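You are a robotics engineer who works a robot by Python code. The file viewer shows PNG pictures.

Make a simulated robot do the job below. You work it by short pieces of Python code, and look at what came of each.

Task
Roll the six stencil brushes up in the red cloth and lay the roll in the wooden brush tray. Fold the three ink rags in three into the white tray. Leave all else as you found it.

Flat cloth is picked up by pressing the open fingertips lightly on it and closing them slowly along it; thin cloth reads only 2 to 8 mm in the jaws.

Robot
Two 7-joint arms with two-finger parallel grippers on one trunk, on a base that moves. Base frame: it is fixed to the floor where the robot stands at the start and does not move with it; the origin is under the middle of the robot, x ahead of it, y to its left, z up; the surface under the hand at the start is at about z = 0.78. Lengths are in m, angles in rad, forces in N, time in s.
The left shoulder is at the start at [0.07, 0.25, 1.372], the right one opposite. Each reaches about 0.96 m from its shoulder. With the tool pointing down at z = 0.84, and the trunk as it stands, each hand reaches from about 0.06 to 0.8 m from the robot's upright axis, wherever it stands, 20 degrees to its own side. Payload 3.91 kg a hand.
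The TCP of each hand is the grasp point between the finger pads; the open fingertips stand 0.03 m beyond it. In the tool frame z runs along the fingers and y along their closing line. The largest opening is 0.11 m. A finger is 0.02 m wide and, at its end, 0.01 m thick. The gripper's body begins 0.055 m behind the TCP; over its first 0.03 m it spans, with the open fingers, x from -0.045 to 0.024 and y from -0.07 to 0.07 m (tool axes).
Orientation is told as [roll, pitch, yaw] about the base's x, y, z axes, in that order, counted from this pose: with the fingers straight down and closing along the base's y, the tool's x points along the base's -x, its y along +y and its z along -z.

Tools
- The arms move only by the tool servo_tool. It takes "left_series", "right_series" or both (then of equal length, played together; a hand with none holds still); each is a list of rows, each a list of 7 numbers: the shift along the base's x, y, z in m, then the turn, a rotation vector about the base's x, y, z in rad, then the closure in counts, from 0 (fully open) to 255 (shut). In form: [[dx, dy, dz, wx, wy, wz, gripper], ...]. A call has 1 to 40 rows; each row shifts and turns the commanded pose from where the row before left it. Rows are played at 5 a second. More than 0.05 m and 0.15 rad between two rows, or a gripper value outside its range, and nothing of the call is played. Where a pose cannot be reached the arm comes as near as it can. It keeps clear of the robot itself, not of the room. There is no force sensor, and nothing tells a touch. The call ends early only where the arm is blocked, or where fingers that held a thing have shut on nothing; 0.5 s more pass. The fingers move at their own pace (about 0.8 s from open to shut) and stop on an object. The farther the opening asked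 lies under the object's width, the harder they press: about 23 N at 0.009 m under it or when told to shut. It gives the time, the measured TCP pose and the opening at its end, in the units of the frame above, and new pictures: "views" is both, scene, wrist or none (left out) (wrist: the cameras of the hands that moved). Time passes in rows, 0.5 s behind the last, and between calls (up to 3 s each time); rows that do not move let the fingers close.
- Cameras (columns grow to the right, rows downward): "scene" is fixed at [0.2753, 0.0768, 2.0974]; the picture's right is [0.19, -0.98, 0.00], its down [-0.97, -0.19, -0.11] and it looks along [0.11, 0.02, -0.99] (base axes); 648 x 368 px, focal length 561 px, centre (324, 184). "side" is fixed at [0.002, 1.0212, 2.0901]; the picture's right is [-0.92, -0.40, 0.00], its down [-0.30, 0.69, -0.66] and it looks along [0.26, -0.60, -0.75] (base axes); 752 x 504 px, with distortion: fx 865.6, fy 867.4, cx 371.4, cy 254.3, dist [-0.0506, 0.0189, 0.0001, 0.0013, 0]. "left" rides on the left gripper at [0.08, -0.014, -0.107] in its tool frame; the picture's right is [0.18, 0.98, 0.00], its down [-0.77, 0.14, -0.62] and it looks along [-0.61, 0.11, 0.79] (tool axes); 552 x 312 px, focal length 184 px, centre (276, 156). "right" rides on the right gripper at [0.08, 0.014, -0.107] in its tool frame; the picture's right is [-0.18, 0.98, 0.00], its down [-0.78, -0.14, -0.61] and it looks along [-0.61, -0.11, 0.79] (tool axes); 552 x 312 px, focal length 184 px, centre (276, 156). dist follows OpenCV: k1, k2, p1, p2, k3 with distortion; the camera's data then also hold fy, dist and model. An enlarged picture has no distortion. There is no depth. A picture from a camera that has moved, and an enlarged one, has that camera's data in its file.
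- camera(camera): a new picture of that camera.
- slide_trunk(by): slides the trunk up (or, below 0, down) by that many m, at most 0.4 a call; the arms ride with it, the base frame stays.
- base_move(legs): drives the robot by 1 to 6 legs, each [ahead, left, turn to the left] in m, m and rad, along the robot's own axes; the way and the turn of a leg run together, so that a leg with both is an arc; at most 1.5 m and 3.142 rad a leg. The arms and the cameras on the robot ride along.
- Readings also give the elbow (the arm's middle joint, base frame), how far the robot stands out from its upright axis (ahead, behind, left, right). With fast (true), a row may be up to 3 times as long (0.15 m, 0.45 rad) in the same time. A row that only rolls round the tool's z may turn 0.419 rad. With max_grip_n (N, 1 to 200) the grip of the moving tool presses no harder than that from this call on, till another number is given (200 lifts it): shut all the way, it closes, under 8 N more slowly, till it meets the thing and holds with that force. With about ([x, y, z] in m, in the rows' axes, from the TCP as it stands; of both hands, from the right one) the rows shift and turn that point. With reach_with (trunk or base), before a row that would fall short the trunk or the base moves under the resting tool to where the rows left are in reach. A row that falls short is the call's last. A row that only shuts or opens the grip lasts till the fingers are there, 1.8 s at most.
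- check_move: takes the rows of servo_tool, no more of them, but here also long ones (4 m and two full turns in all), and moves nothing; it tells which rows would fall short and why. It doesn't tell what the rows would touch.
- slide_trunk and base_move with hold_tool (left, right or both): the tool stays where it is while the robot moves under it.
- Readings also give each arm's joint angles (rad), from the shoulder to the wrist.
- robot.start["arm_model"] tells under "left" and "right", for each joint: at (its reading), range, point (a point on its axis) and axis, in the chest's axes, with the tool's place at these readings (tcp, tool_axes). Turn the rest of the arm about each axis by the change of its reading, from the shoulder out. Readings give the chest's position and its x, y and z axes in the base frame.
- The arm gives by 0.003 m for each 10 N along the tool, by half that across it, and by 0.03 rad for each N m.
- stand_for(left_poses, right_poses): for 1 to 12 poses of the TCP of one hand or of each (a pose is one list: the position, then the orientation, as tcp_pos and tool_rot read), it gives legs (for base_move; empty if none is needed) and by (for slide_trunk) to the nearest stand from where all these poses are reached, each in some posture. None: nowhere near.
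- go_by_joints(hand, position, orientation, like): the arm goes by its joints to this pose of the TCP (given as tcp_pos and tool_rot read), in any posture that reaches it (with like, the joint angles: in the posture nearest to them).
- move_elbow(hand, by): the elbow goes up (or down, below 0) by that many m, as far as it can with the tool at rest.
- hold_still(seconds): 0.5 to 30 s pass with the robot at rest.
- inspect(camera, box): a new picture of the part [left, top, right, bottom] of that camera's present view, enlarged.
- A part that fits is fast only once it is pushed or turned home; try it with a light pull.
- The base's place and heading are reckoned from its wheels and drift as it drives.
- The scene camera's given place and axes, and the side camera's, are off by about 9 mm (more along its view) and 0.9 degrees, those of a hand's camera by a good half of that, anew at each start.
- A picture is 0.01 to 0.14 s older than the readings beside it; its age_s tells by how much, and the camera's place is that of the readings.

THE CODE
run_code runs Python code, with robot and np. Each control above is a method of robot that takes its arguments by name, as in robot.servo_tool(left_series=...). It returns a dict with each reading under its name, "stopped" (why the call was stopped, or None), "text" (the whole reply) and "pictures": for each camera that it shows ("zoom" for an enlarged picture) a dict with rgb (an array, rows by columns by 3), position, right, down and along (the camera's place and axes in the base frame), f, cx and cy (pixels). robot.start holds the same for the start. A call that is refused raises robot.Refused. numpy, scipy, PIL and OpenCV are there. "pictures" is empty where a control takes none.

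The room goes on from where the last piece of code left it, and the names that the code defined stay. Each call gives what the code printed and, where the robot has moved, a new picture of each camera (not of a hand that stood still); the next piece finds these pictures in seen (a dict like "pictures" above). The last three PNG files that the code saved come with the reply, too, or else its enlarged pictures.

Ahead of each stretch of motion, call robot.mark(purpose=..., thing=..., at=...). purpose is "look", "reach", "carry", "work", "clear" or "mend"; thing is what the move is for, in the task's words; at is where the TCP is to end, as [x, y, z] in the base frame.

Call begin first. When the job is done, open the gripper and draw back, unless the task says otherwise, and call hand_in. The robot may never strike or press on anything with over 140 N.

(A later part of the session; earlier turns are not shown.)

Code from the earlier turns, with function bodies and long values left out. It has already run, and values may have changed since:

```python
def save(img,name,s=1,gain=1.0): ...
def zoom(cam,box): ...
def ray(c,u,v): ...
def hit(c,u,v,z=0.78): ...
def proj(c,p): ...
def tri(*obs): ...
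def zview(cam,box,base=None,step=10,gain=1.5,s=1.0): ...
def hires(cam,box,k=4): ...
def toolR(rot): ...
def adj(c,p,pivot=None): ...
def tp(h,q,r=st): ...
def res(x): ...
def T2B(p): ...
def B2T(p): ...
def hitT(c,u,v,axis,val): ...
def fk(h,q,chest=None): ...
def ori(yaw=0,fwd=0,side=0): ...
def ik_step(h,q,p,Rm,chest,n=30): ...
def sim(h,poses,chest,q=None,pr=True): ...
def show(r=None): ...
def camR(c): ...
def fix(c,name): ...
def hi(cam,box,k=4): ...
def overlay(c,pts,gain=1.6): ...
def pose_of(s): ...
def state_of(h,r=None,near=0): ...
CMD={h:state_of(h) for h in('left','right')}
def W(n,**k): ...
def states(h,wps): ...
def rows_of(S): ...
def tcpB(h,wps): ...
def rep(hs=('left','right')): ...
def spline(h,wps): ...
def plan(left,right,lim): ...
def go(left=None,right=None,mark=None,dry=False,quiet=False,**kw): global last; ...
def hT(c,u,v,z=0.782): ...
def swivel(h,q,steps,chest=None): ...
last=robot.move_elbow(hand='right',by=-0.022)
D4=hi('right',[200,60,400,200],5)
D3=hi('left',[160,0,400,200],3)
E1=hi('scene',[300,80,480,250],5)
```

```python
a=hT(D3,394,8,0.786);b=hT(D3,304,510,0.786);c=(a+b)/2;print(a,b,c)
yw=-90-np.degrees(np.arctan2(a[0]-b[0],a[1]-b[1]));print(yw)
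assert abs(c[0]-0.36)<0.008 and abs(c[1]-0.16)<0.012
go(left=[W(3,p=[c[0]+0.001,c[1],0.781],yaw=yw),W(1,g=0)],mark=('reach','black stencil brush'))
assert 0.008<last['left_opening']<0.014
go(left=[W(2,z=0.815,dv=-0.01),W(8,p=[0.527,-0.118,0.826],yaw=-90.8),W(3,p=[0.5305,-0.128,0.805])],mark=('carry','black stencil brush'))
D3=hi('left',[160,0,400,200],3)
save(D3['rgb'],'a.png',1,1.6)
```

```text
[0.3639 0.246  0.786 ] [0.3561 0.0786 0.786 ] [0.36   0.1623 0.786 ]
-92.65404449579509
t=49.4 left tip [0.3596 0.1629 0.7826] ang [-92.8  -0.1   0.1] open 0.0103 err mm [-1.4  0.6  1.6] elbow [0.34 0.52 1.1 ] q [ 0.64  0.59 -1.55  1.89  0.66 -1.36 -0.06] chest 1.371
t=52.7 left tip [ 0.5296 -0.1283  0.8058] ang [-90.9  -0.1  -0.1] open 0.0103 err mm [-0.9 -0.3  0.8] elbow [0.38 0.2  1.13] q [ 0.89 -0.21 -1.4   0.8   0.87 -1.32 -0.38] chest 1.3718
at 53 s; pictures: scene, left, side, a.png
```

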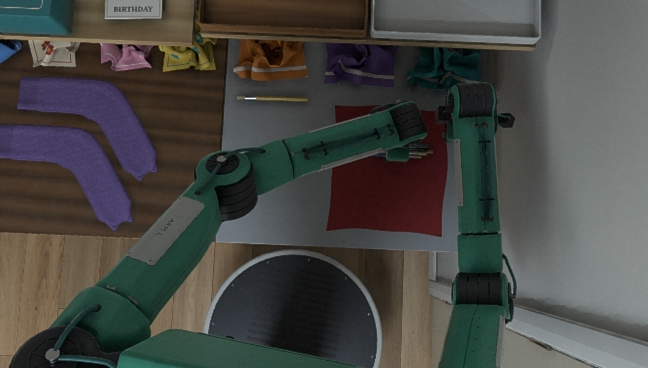

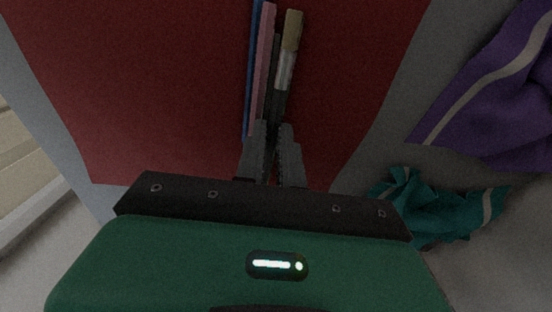

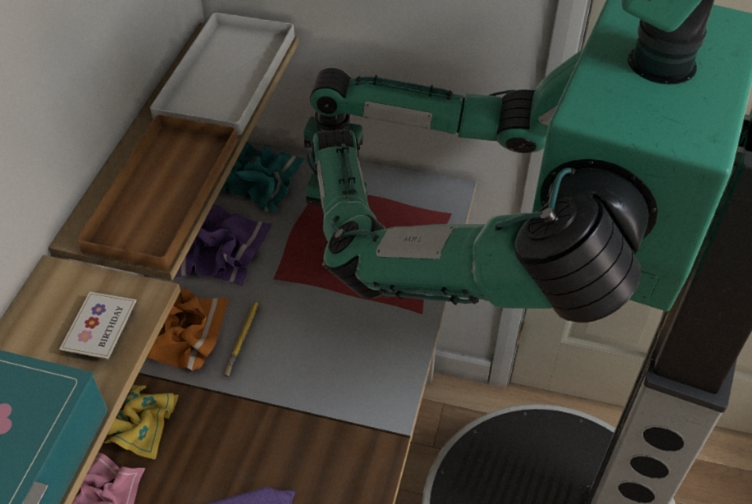

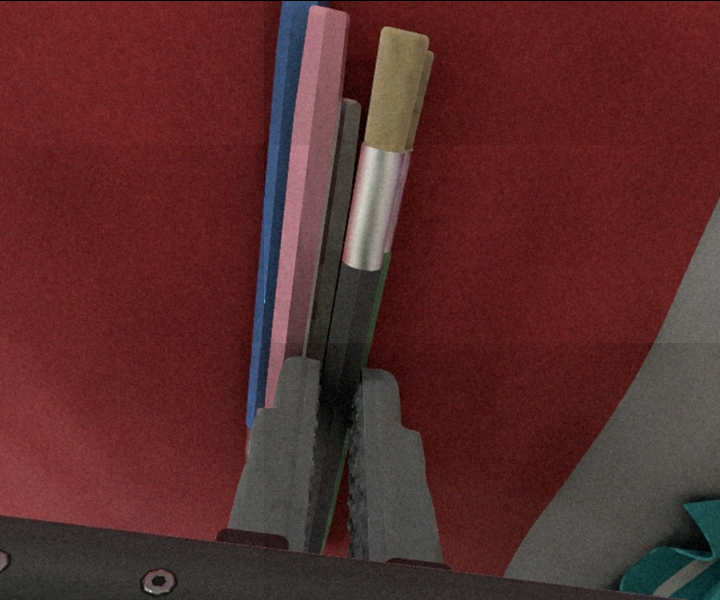

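```python
go(left=[W(1,du=-0.0015)],mark=('carry','black stencil brush'),quiet=True)
CMD['left'][6]=0.022
go(left=[W(1,g=0.022),W(2,z=0.832),W(6,p=[0.62,0.135,0.825],yaw=-89.4,fwd=8,g=0.036),W(2,p=[0.637,0.159,0.805])],mark=('reach','yellow stencil brush'))
D3=hi('left',[160,0,400,200],3)
E1=hi('scene',[330,120,450,180],6)
save(D3['rgb'],'a.png',1,1.6);save(E1['rgb'],'b.png',1,1.6)
```

```text
t=56.5 left tip [0.6364 0.16   0.8061] ang [-89.4   7.8  -0. ] open 0.0352 err mm [-0.6  1.   1.1] elbow [0.41 0.46 1.14] q [ 0.88  0.45 -1.39  1.3   0.87 -1.22 -0.47] chest 1.3714
at 56 s; pictures: scene, left, side, a.png, b.png
```

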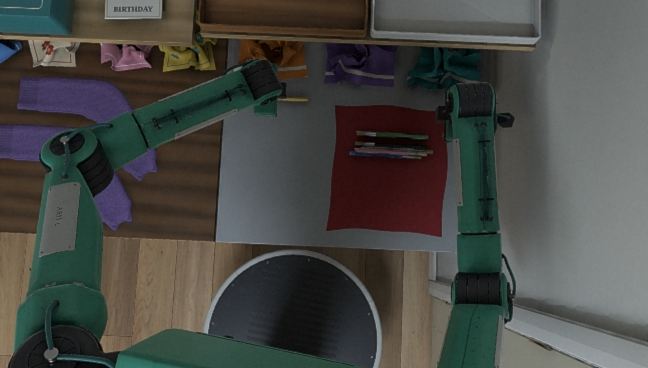

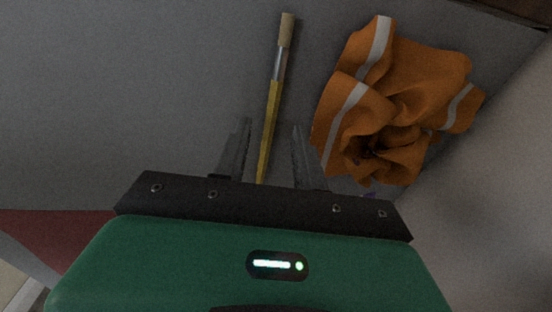

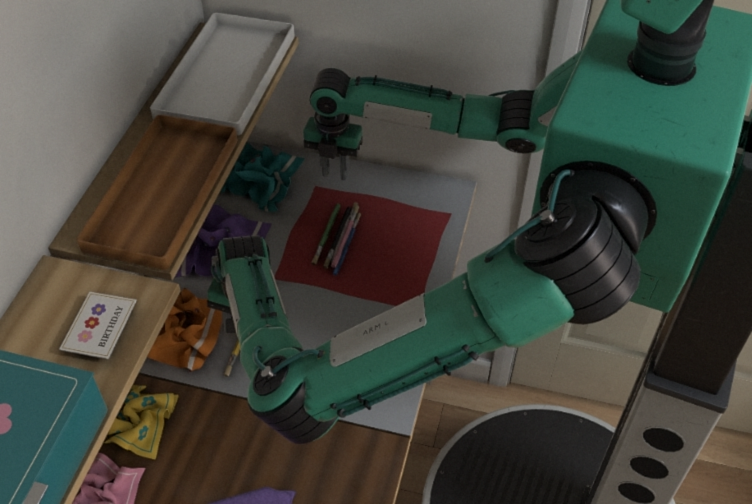

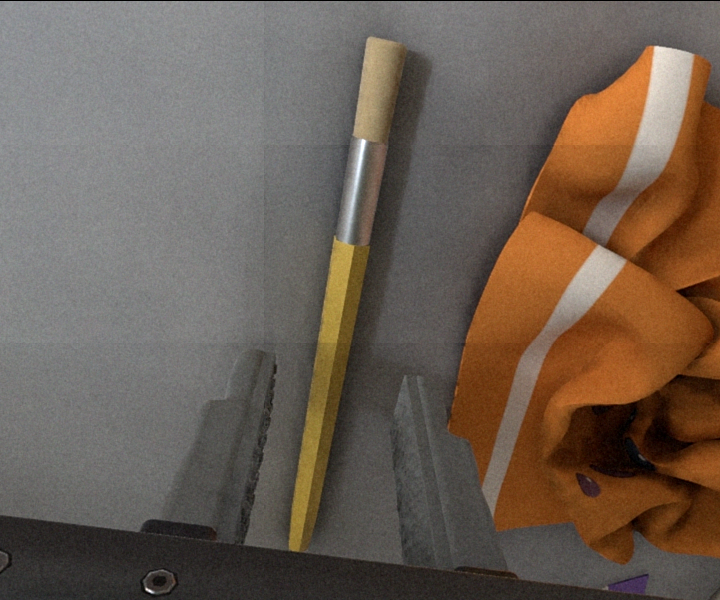

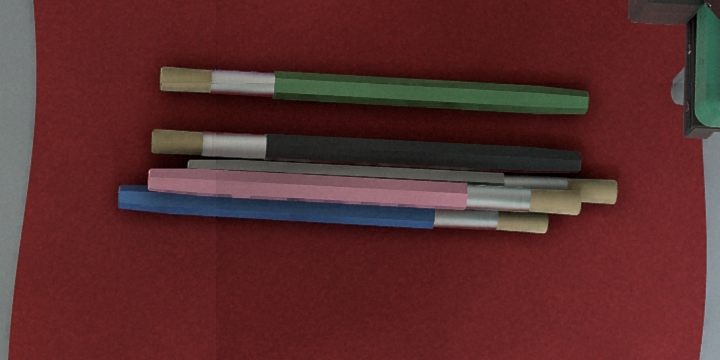

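```python
for n,uv in dict(green=(375,91),black=(366,151),white=(400,176),pink=(365,191),blue=(333,210)).items(): print(n,hT(E1,*uv,0.798 if n=='pink' else 0.788))
a=hT(D3,386,41,0.786);b=hT(D3,298,548,0.786);print(a,b)
yw=-90-np.degrees(np.arctan2(a[0]-b[0],a[1]-b[1]));c=a+(b-a)/np.linalg.norm(b-a)*0.085;print(yw,c)
assert abs(c[0]-0.638)<0.008 and abs(c[1]-0.16)<0.012
go(left=[W(3,p=[c[0]+0.001,c[1],0.782],yaw=yw,fwd=2),W(1,g=0)],mark=('reach','yellow stencil brush'))
assert 0.008<last['left_opening']<0.014
go(left=[W(2,z=0.802,du=-0.02,dv=-0.01),W(3,p=[0.57,0.05,0.83],fwd=0),W(5,p=[0.529,-0.118,0.826],yaw=-90.8),W(3,p=[0.5275,-0.128,0.805])],mark=('carry','yellow stencil brush'))
D3=hi('left',[160,0,400,200],3)
save(D3['rgb'],'a.png',1,1.6)
```

```text
green [ 0.5582 -0.1274  0.788 ]
black [ 0.534  -0.1244  0.788 ]
white [ 0.5245 -0.138   0.788 ]
pink [ 0.5161 -0.1232  0.798 ]
blue [ 0.51   -0.1119  0.788 ]
[0.6366 0.2405 0.786 ] [0.6384 0.072  0.786 ]
-89.39374325655676 [0.6375 0.1556 0.786 ]
t=59.5 left tip [0.6374 0.1561 0.7829] ang [-89.5   1.9  -0.1] open 0.0103 err mm [-1.1  0.6  0.9] elbow [0.41 0.43 1.13] q [ 0.88  0.39 -1.37  1.15  0.98 -1.22 -0.59] chest 1.3714
t=62.5 left tip [ 0.5266 -0.1276  0.8061] ang [-91.    0.1  -0. ] open 0.0103 err mm [-0.9  0.4  1.1] elbow [0.39 0.2  1.13] q [ 0.89 -0.2  -1.42  0.82  0.88 -1.32 -0.36] chest 1.371
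at 63 s; pictures: scene, left, side, a.png
```

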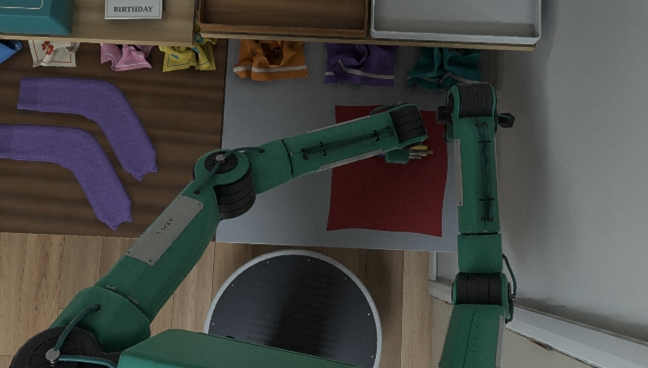

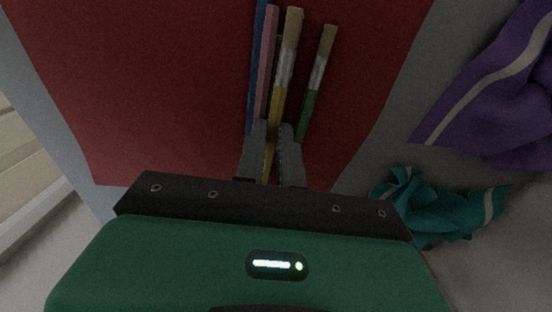

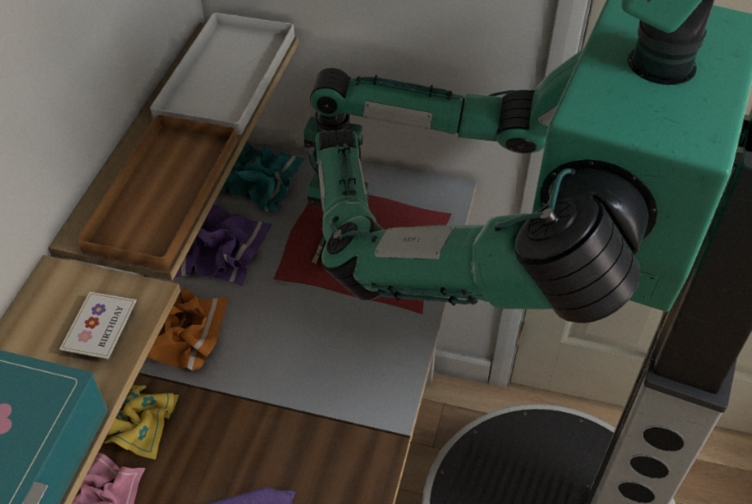

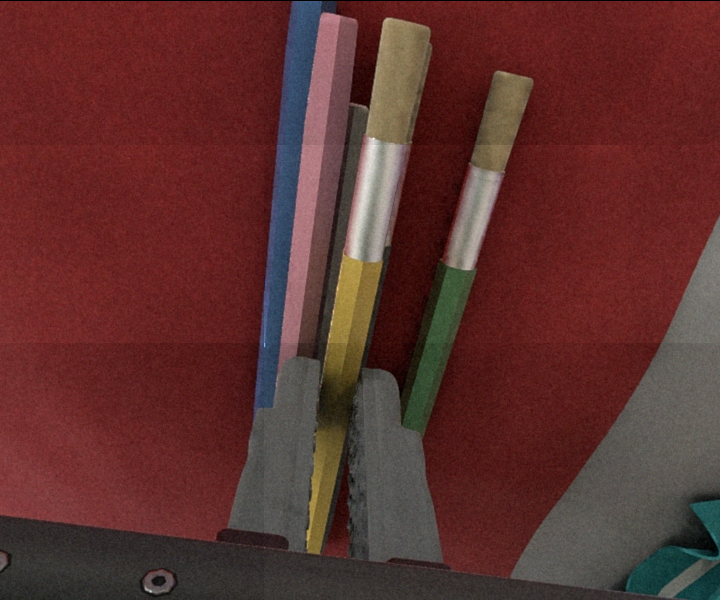

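```python
go(left=[W(1,du=-0.0015,dz=-0.001)],mark=('carry','yellow stencil brush'),quiet=True)
CMD['left'][6]=0.022
Lw=[W(1,g=0.022),W(2,z=0.83),W(4,p=[0.603,-0.062,0.806],yaw=-90,g=0.036)]
Rw=[W(3),W(4,p=[0.603,-0.187,0.806],yaw=90,g=0.036)]
go(Lw,Rw,dry=True)
go(Lw,Rw,mark=('reach','red cloth'),max_grip_n=25)
D3=hi('left',[140,0,420,200],3);D4=hi('right',[140,0,420,200],3)
save(np.hstack([D3['rgb'],D4['rgb']]),'a.png',1,1.6)
```

```text
CHECK: 7 rows every row is in reach {'left': (array([ 0.94, -0.11, -1.36,  0.74,  0.94, -1.29, -0.53]), np.float64(0.0), np.float64(0.198)), 'right': (array([ 0.56,  0.14, -0.43,  1.1 ,  0.33, -1.57, -1.44]), np.float64(0.0), np.float64(-0.27))}
t=65.3 left tip [ 0.6018 -0.0623  0.8066] ang [-90.2  -0.1  -0.3] open 0.0362 err mm [-1.2 -0.3  0.6] elbow [0.41 0.24 1.14] q [ 0.94 -0.1  -1.37  0.77  0.95 -1.29 -0.52] chest 1.3721
t=65.3 right tip [ 0.6016 -0.1873  0.8063] ang [90.1 -0.   0.3] open 0.0345 err mm [-1.4 -0.3  0.3] elbow [ 0.23 -0.23  1.04] q [ 0.55  0.15 -0.43  1.12  0.35 -1.58 -1.43] chest 1.3721
at 65 s; pictures: scene, right, left, side, a.png
```

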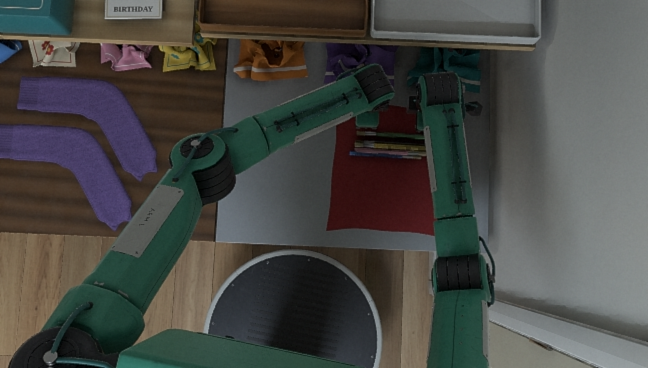

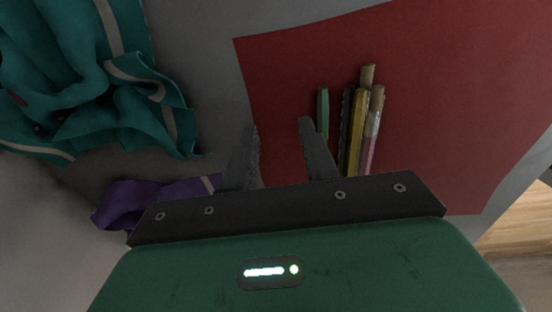

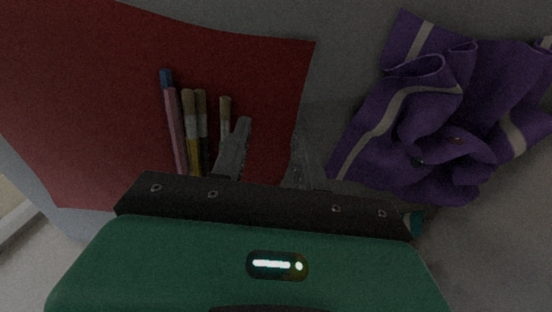

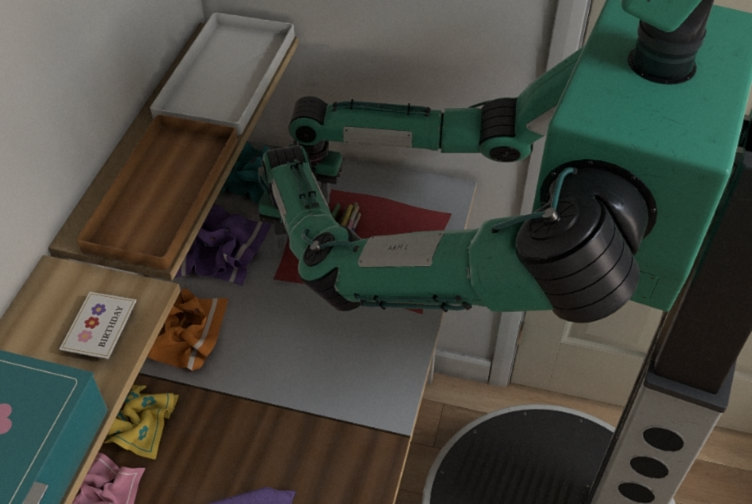

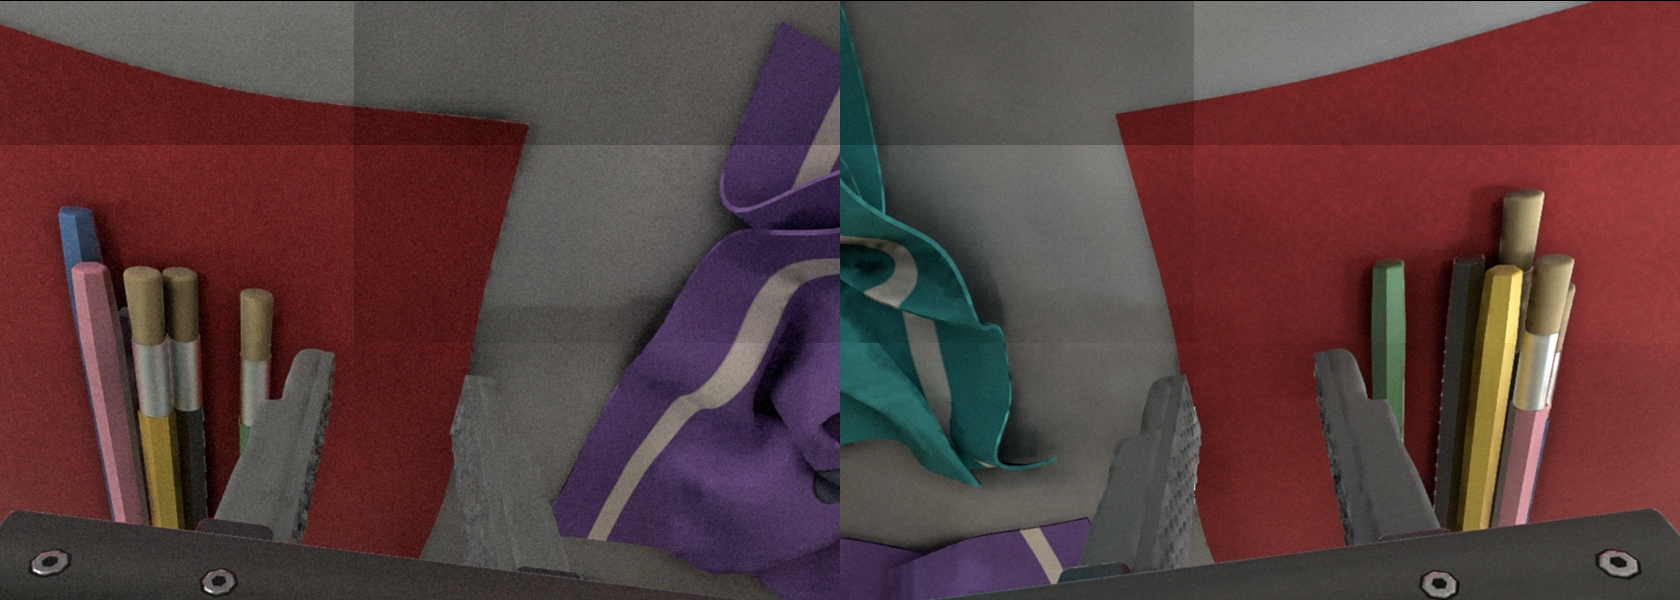

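```python
print(hT(D3,528,125),hT(D3,485,290),hT(D3,472,345))
print(hT(D4,1116-840,115),hT(D4,1165-840,285),hT(D4,1178-840,355))
eL=hT(D3,472,345)[0];eR=hT(D4,1178-840,355)[0]
go([W(2,u=eL-0.022,z=0.786),W(2,z=0.779)],[W(2,u=eR-0.022,z=0.786),W(2,z=0.779)],mark=('reach','red cloth'))
def wrist(box=[140,0,420,200],k=3,gain=1.6,name='a.png'):
    global D3,D4
    D3=hi('left',box,k);D4=hi('right',box,k)
    save(np.hstack([D3['rgb'],D4['rgb']]),name,1,gain)
wrist([200,70,360,190],5)
```

```text
[0.6246 0.0056 0.782 ] [ 0.6248 -0.0374  0.782 ] [ 0.6252 -0.0555  0.782 ]
[ 0.6249 -0.2564  0.782 ] [ 0.6244 -0.2135  0.782 ] [ 0.6263 -0.191   0.782 ]
t=66.4 left tip [ 0.6024 -0.0625  0.7821] ang [-90.4  -0.1  -0.3] open 0.0362 err mm [-0.9 -0.5  3.1] elbow [0.4  0.22 1.14] q [ 0.92 -0.14 -1.37  0.65  0.94 -1.23 -0.57] chest 1.3723
t=66.4 right tip [ 0.6025 -0.1871  0.7812] ang [90.1  0.1  0.3] open 0.0345 err mm [-1.9 -0.1  2.2] elbow [ 0.23 -0.23  1.05] q [ 0.56  0.14 -0.44  1.04  0.34 -1.51 -1.45] chest 1.3723
at 66 s; pictures: scene, right, left, side, a.png
```

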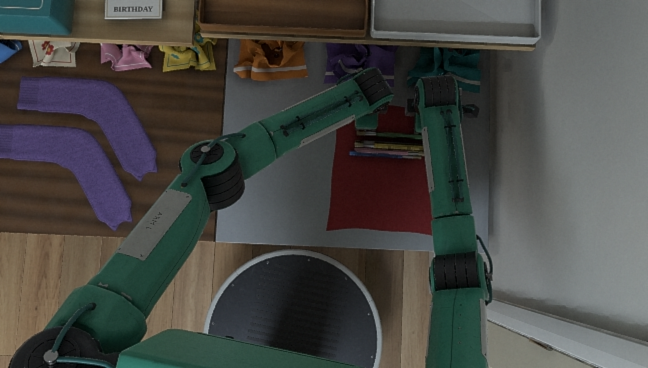

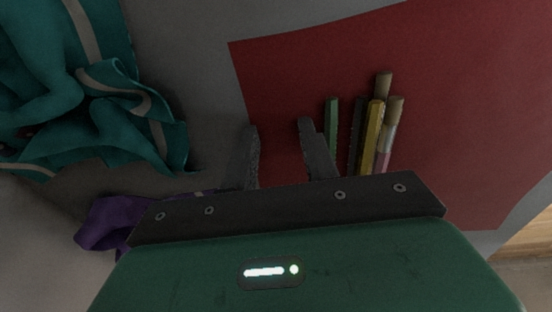

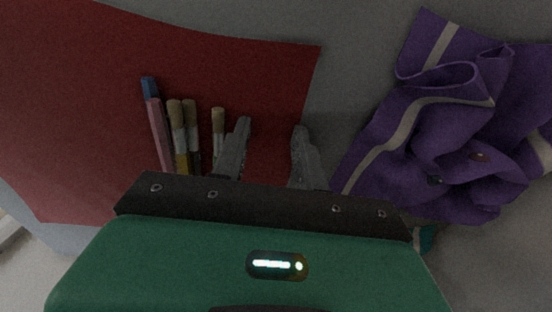

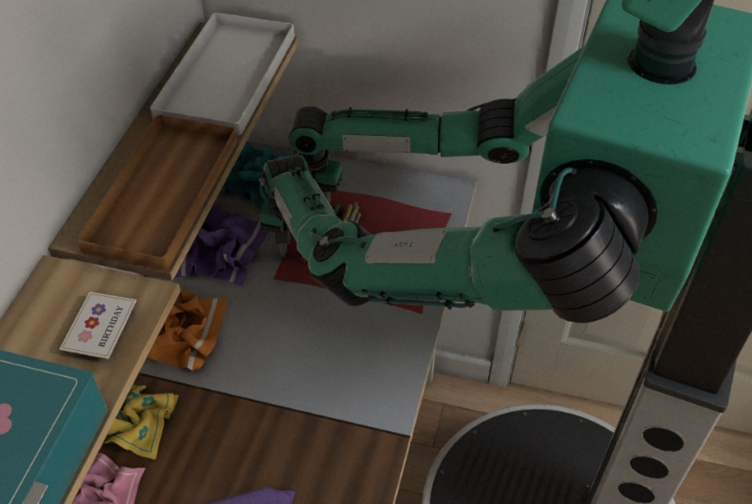

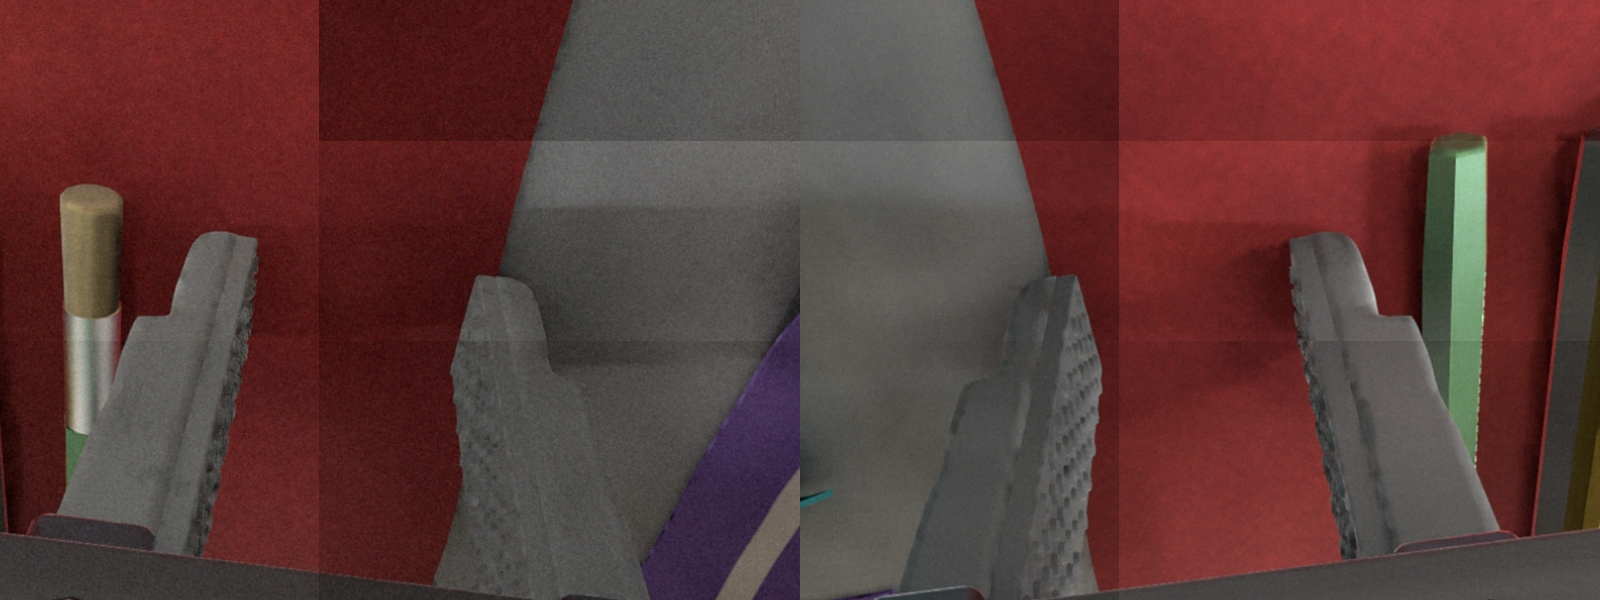

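```python
w=[W(7,du=-0.012,g=0.008,dz=0.0005),W(1,g=0)]
go(w,w,mark=('work','red cloth'))
wrist([160,20,400,190],3.3)
```

```text
t=68.9 left tip [ 0.59   -0.0624  0.7822] ang [-90.1  -0.1   0.1] open 0.002 err mm [-1.2 -0.4  2.7] elbow [0.4  0.23 1.13] q [ 0.91 -0.12 -1.38  0.72  0.92 -1.25 -0.52] chest 1.3721
t=68.9 right tip [ 0.5907 -0.187   0.7812] ang [90.  -0.   0.1] open 0.002 err mm [-1.6 -0.   1.7] elbow [ 0.22 -0.23  1.04] q [ 0.52  0.16 -0.44  1.09  0.34 -1.52 -1.43] chest 1.3721
at 69 s; pictures: scene, right, left, side, a.png
```

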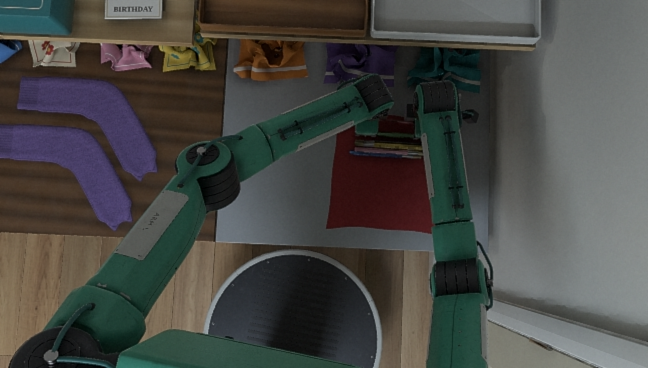

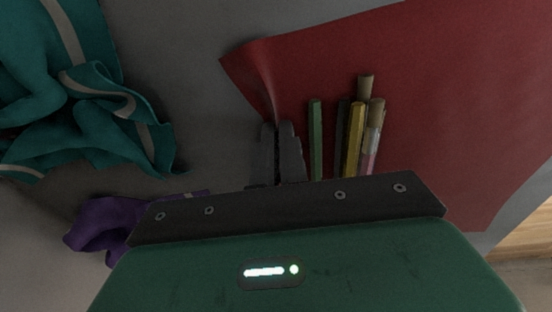

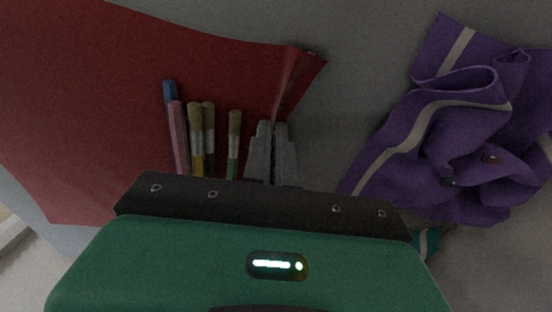

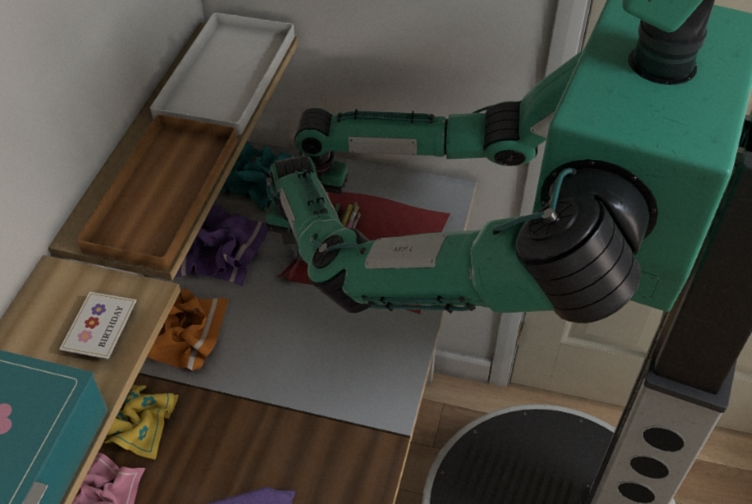

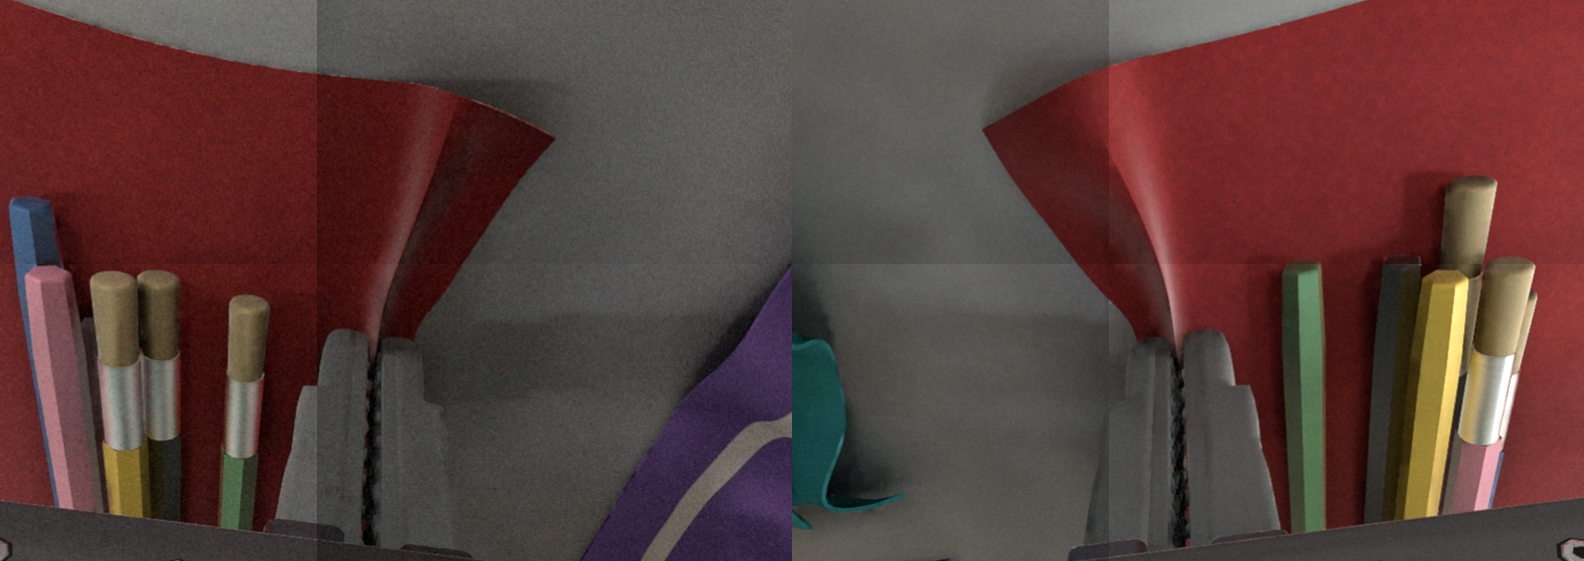

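```python
def both(seq,dl=(0,0,0),dr=(0,0,0)):
    out=[]
    for d in(dl,dr):
        w=[]
        for n,k in seq:
            k=dict(k)
            for i,a in enumerate('uvz'):
                if a in k: k[a]+=d[i]
            w.append((n,k))
        out.append(w)
    return out
DL=(-0.001,0,0);DR=(0.002,0,0)
Lw,Rw=both([W(3,u=0.582,z=0.806,fwd=6),W(3,u=0.556,z=0.825,fwd=18),W(3,u=0.530,z=0.824,fwd=30),W(2,u=0.514,z=0.816,fwd=35)],DL,DR)
go(Lw,Rw,mark=('work','red cloth'))
wrist([160,20,400,190],3.3)
def top(box=[300,80,480,250],k=5,name='b.png',gain=1.6):
    global E1
    E1=hi('scene',box,k);save(E1['rgb'],name,1,gain)
def sidev(box=[250,150,480,330],k=4,name='c.png',gain=1.6):
    global E2
    E2=hi('side',box,k);save(E2['rgb'],name,1,gain)
top()
```

```text
t=71.6 left tip [ 0.5116 -0.0619  0.8176] ang [-90.1  34.9   0.2] open 0.002 err mm [-1.4  0.1  1.6] elbow [0.4  0.29 1.1 ] q [ 0.84  0.03 -1.7   1.37  0.25 -1.41  0.21] chest 1.3717
t=71.6 right tip [ 0.514  -0.187   0.8167] ang [89.8 34.8  0.2] open 0.002 err mm [-2.   0.   0.7] elbow [ 0.02 -0.26  0.99] q [ 0.02  0.32 -0.36  1.75  0.16 -1.05 -1.3 ] chest 1.3717
at 72 s; pictures: scene, right, left, side, a.png, b.png
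```

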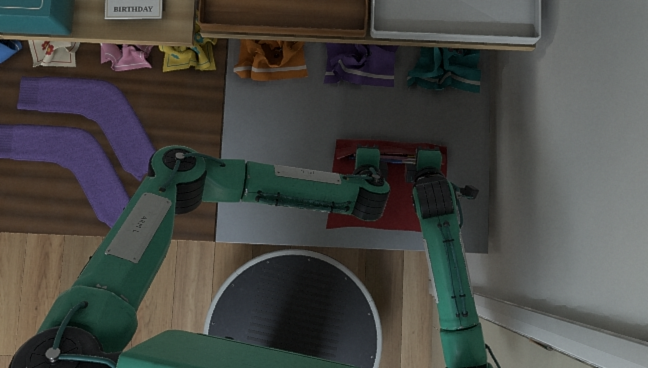

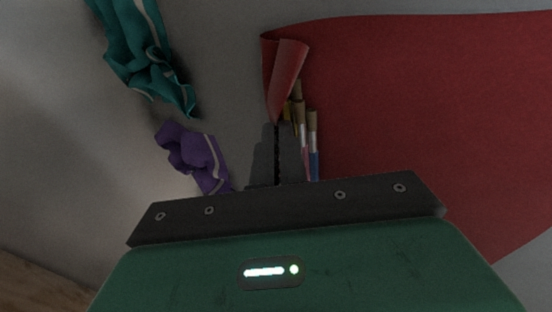

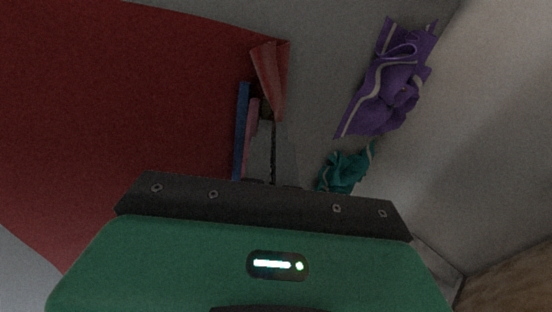

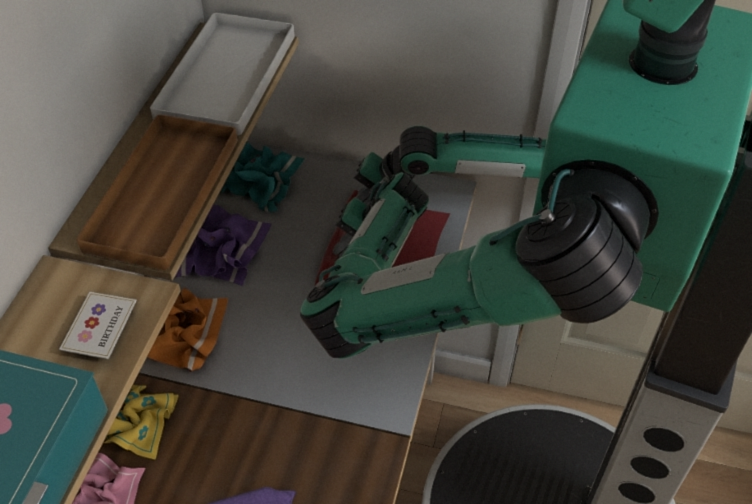

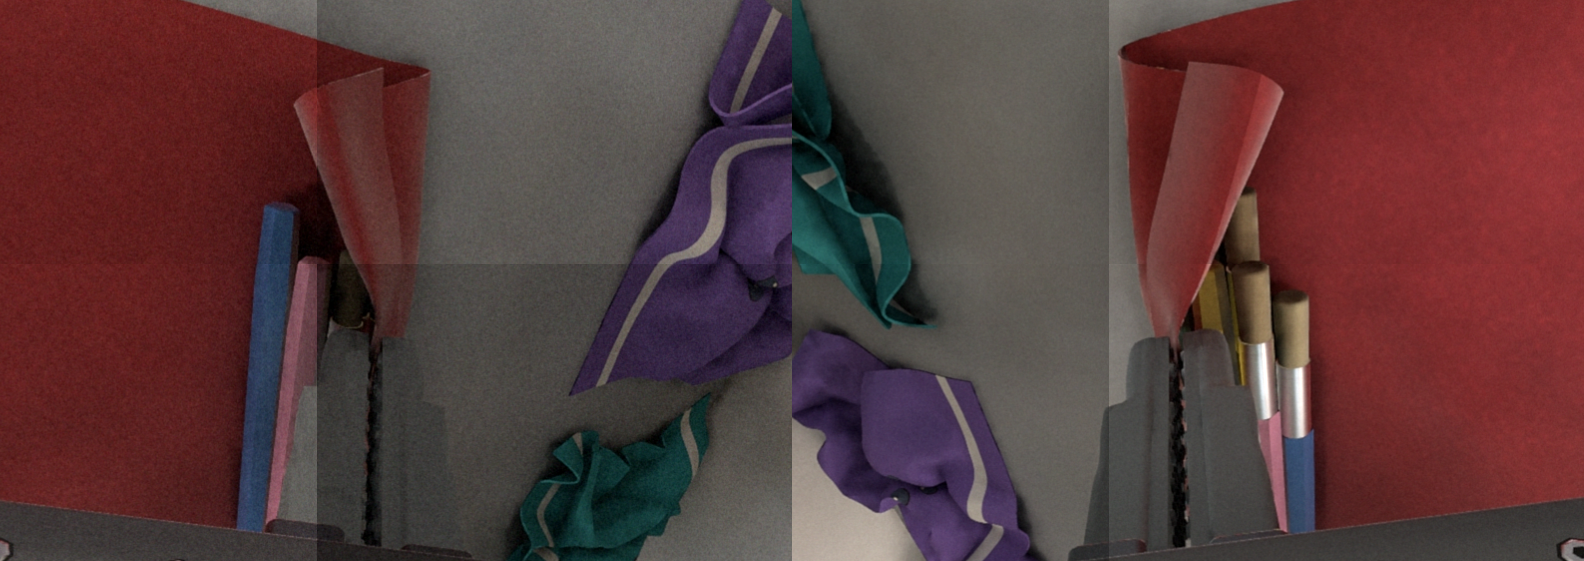

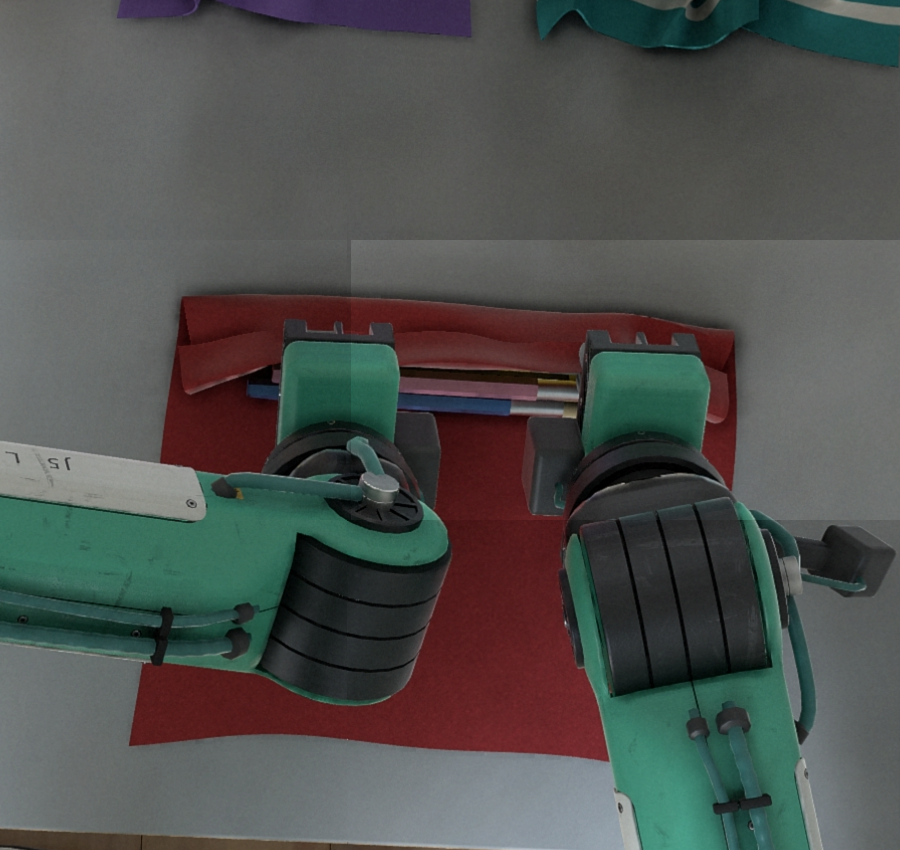

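```python
Lw,Rw=both([W(2,u=0.501,z=0.811,fwd=35)],DL,DR)
go(Lw,Rw,mark=('work','red cloth'),quiet=True)
go(left=[W(3,g=0.056,z=0.814),W(3,u=0.497,z=0.838,fwd=18,g=0.068),W(3,u=0.512,z=0.836,fwd=0)],mark=('reach','red cloth with the brushes'))
wrist([160,20,400,190],3.3);top([320,120,460,200],6)
```

```text
t=75.4 left tip [ 0.5109 -0.0622  0.8372] ang [-90.2   0.1  -0. ] open 0.0665 err mm [-1.1 -0.2  1.2] elbow [0.41 0.29 1.12] q [ 0.9   0.03 -1.44  1.21  0.9  -1.43 -0.23] chest 1.3719
at 75 s; pictures: scene, right, left, side, a.png, b.png
```

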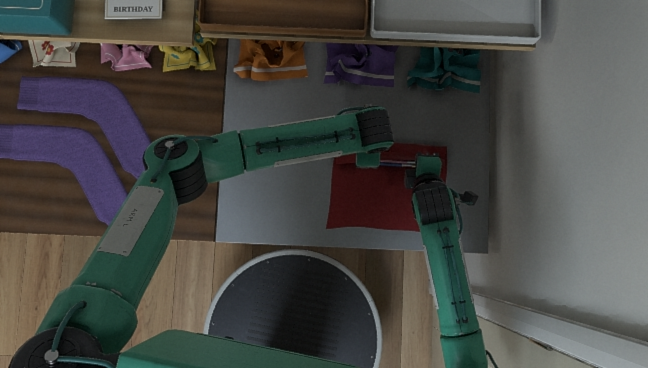

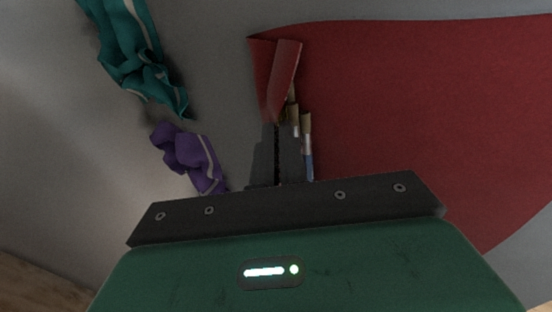

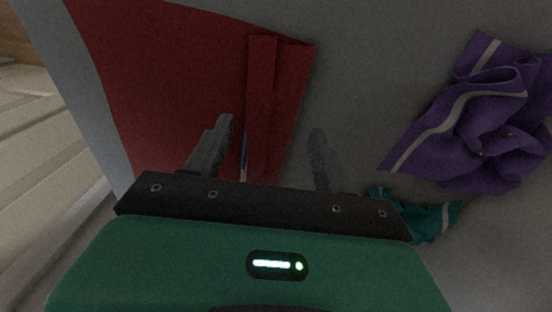

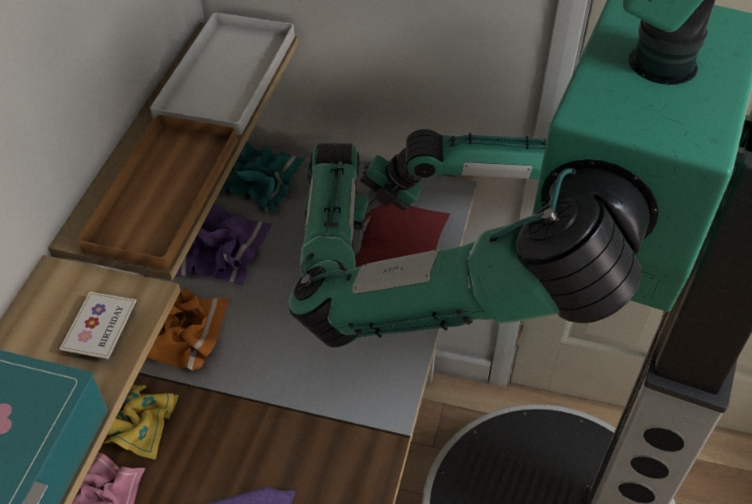

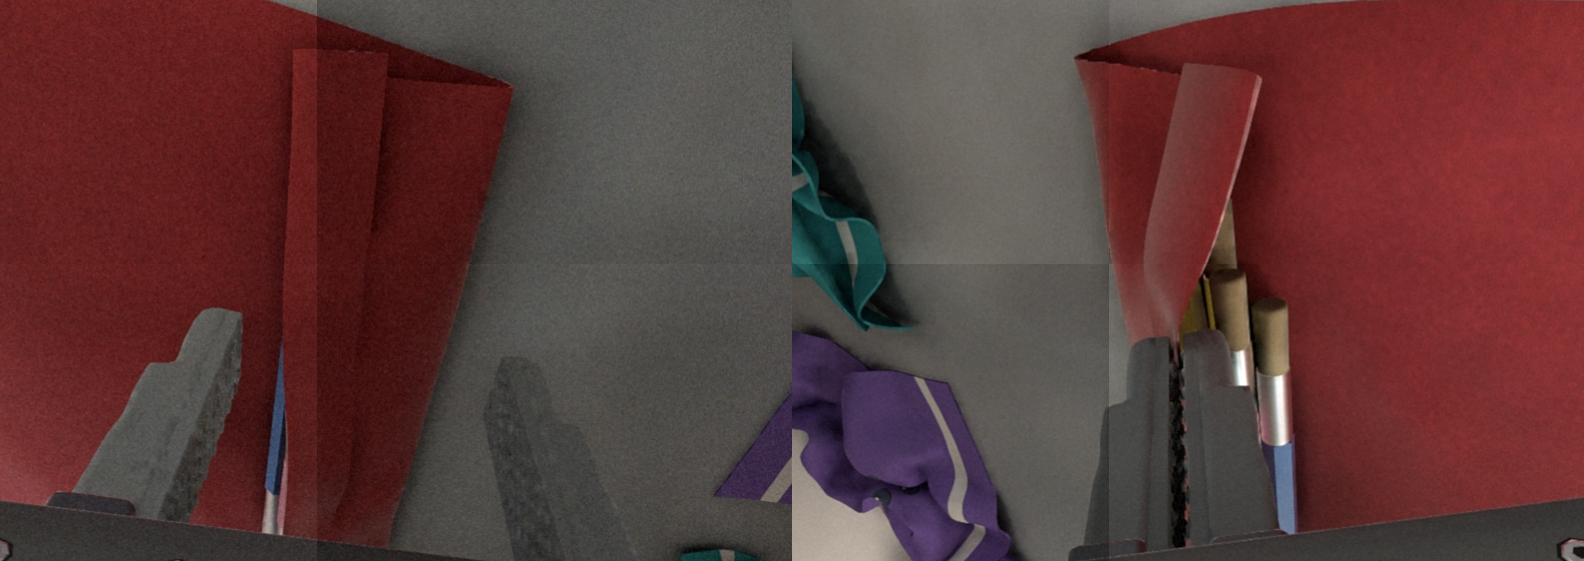

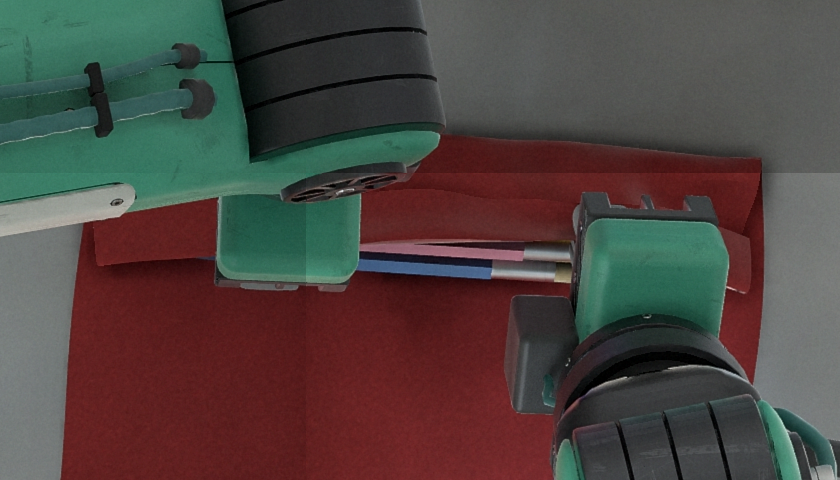

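```python
wrist([220,20,340,100],6,gain=2.0)
sidev([280,170,420,310],6,gain=2)
```

```text
at 75 s; pictures: a.png, c.png
```

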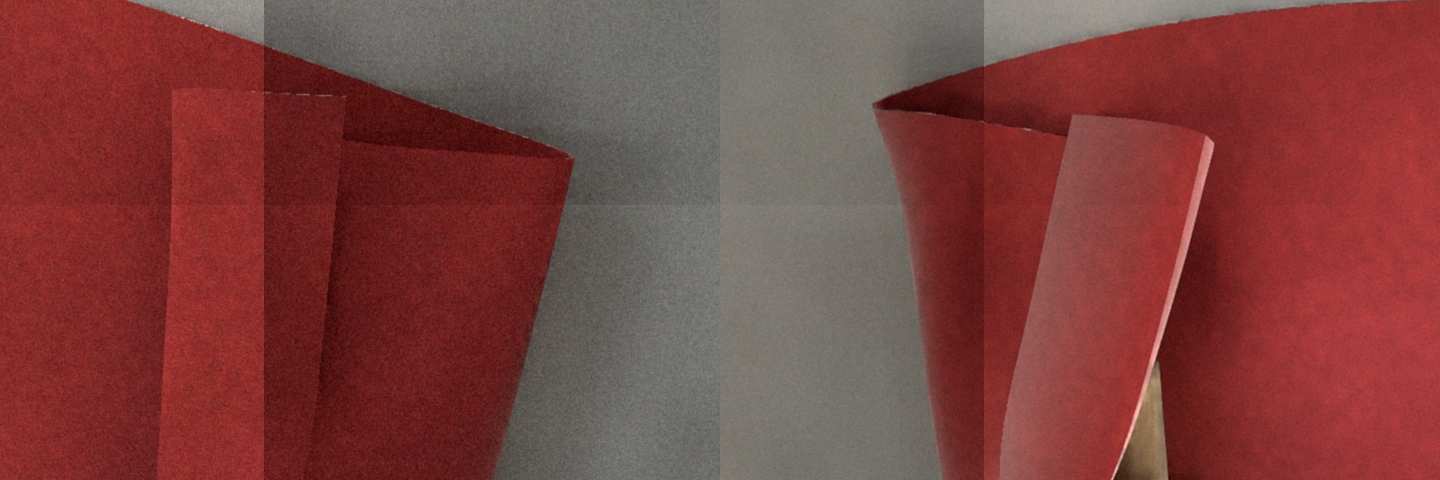

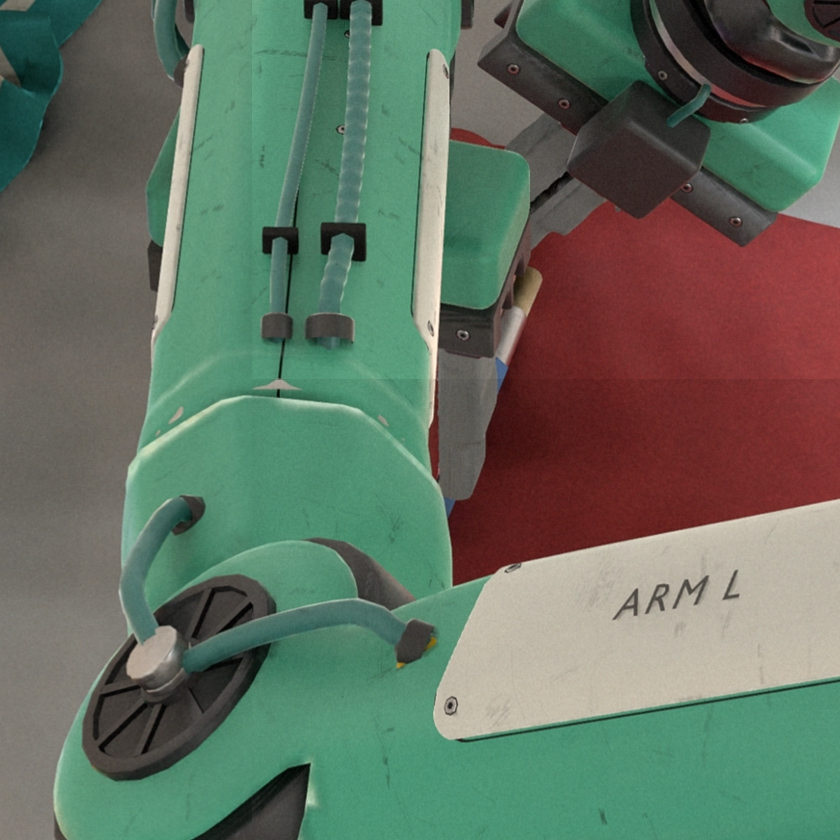

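```python
def tT(*o):
    p,e=tri(*o);return B2T(p),e
print('hem fold L',tT((E1,98,265),(D3,173,90)))
print('hem fold R',tT((E1,749,292),(D4,1214-720,143)))
print('fold R',tT((E1,762,159),(D4,873-720,105)))
for z in(0.79,0.8): print(z,'fold L',hT(D3,573,157,z),'hem free',hT(D3,346,97,z+0.005))
print('blue',hT(E1,425,267,0.788),'pink',hT(E1,470,251,0.797),'fold',hT(E1,450,135,0.79))
D4=hi('right',[240,60,360,180],6);save(D4['rgb'],'a.png',1,2)
```

```text
hem fold L (array([0.4818, 0.0019, 0.804 ]), [0.0016, 0.0016])
hem fold R (array([ 0.4797, -0.2485,  0.8008]), [0.0011, 0.0011])
fold R (array([ 0.5348, -0.2553,  0.7906]), [0.0008, 0.0008])
0.79 fold L [0.5389 0.0005 0.79  ] hem free [0.5049 0.0026 0.795 ]
0.8 fold L [0.5368 0.0015 0.8   ] hem free [0.5047 0.0035 0.805 ]
blue [ 0.4878 -0.125   0.788 ] pink [ 0.4933 -0.1414  0.797 ] fold [ 0.5403 -0.1334  0.79  ]
at 75 s; pictures: a.png
```

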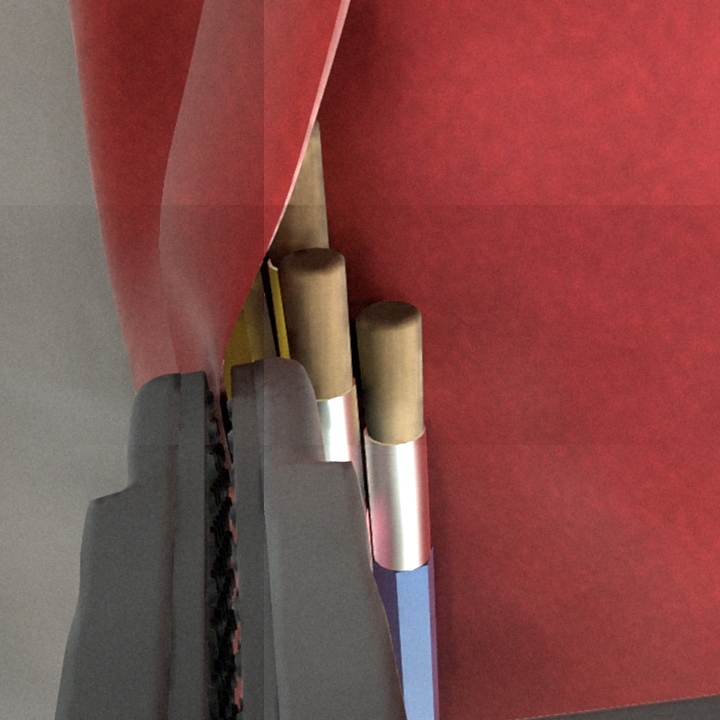

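```python
go(right=[W(3,g=0.056,z=0.814),W(3,u=0.500,z=0.838,fwd=18,g=0.066),W(3,u=0.527,z=0.826,fwd=0)],left=[W(6),W(3,u=0.525,z=0.826,g=0.066)],mark=('reach','red cloth with the brushes'))
wrist([160,20,400,190],3.3);top([320,120,460,200],6)
```

```text
t=77.9 left tip [ 0.5234 -0.062   0.8274] ang [-90.2  -0.    0. ] open 0.0665 err mm [-1.6 -0.   1.4] elbow [0.41 0.29 1.12] q [ 0.9   0.02 -1.43  1.14  0.9  -1.4  -0.27] chest 1.3715
t=77.9 right tip [ 0.5252 -0.1868  0.8265] ang [90.  -0.1 -0. ] open 0.0648 err mm [-1.8  0.2  0.5] elbow [ 0.16 -0.26  1.01] q [ 0.37  0.24 -0.42  1.47  0.36 -1.71 -1.36] chest 1.3715
at 78 s; pictures: scene, right, left, side, a.png, b.png
```

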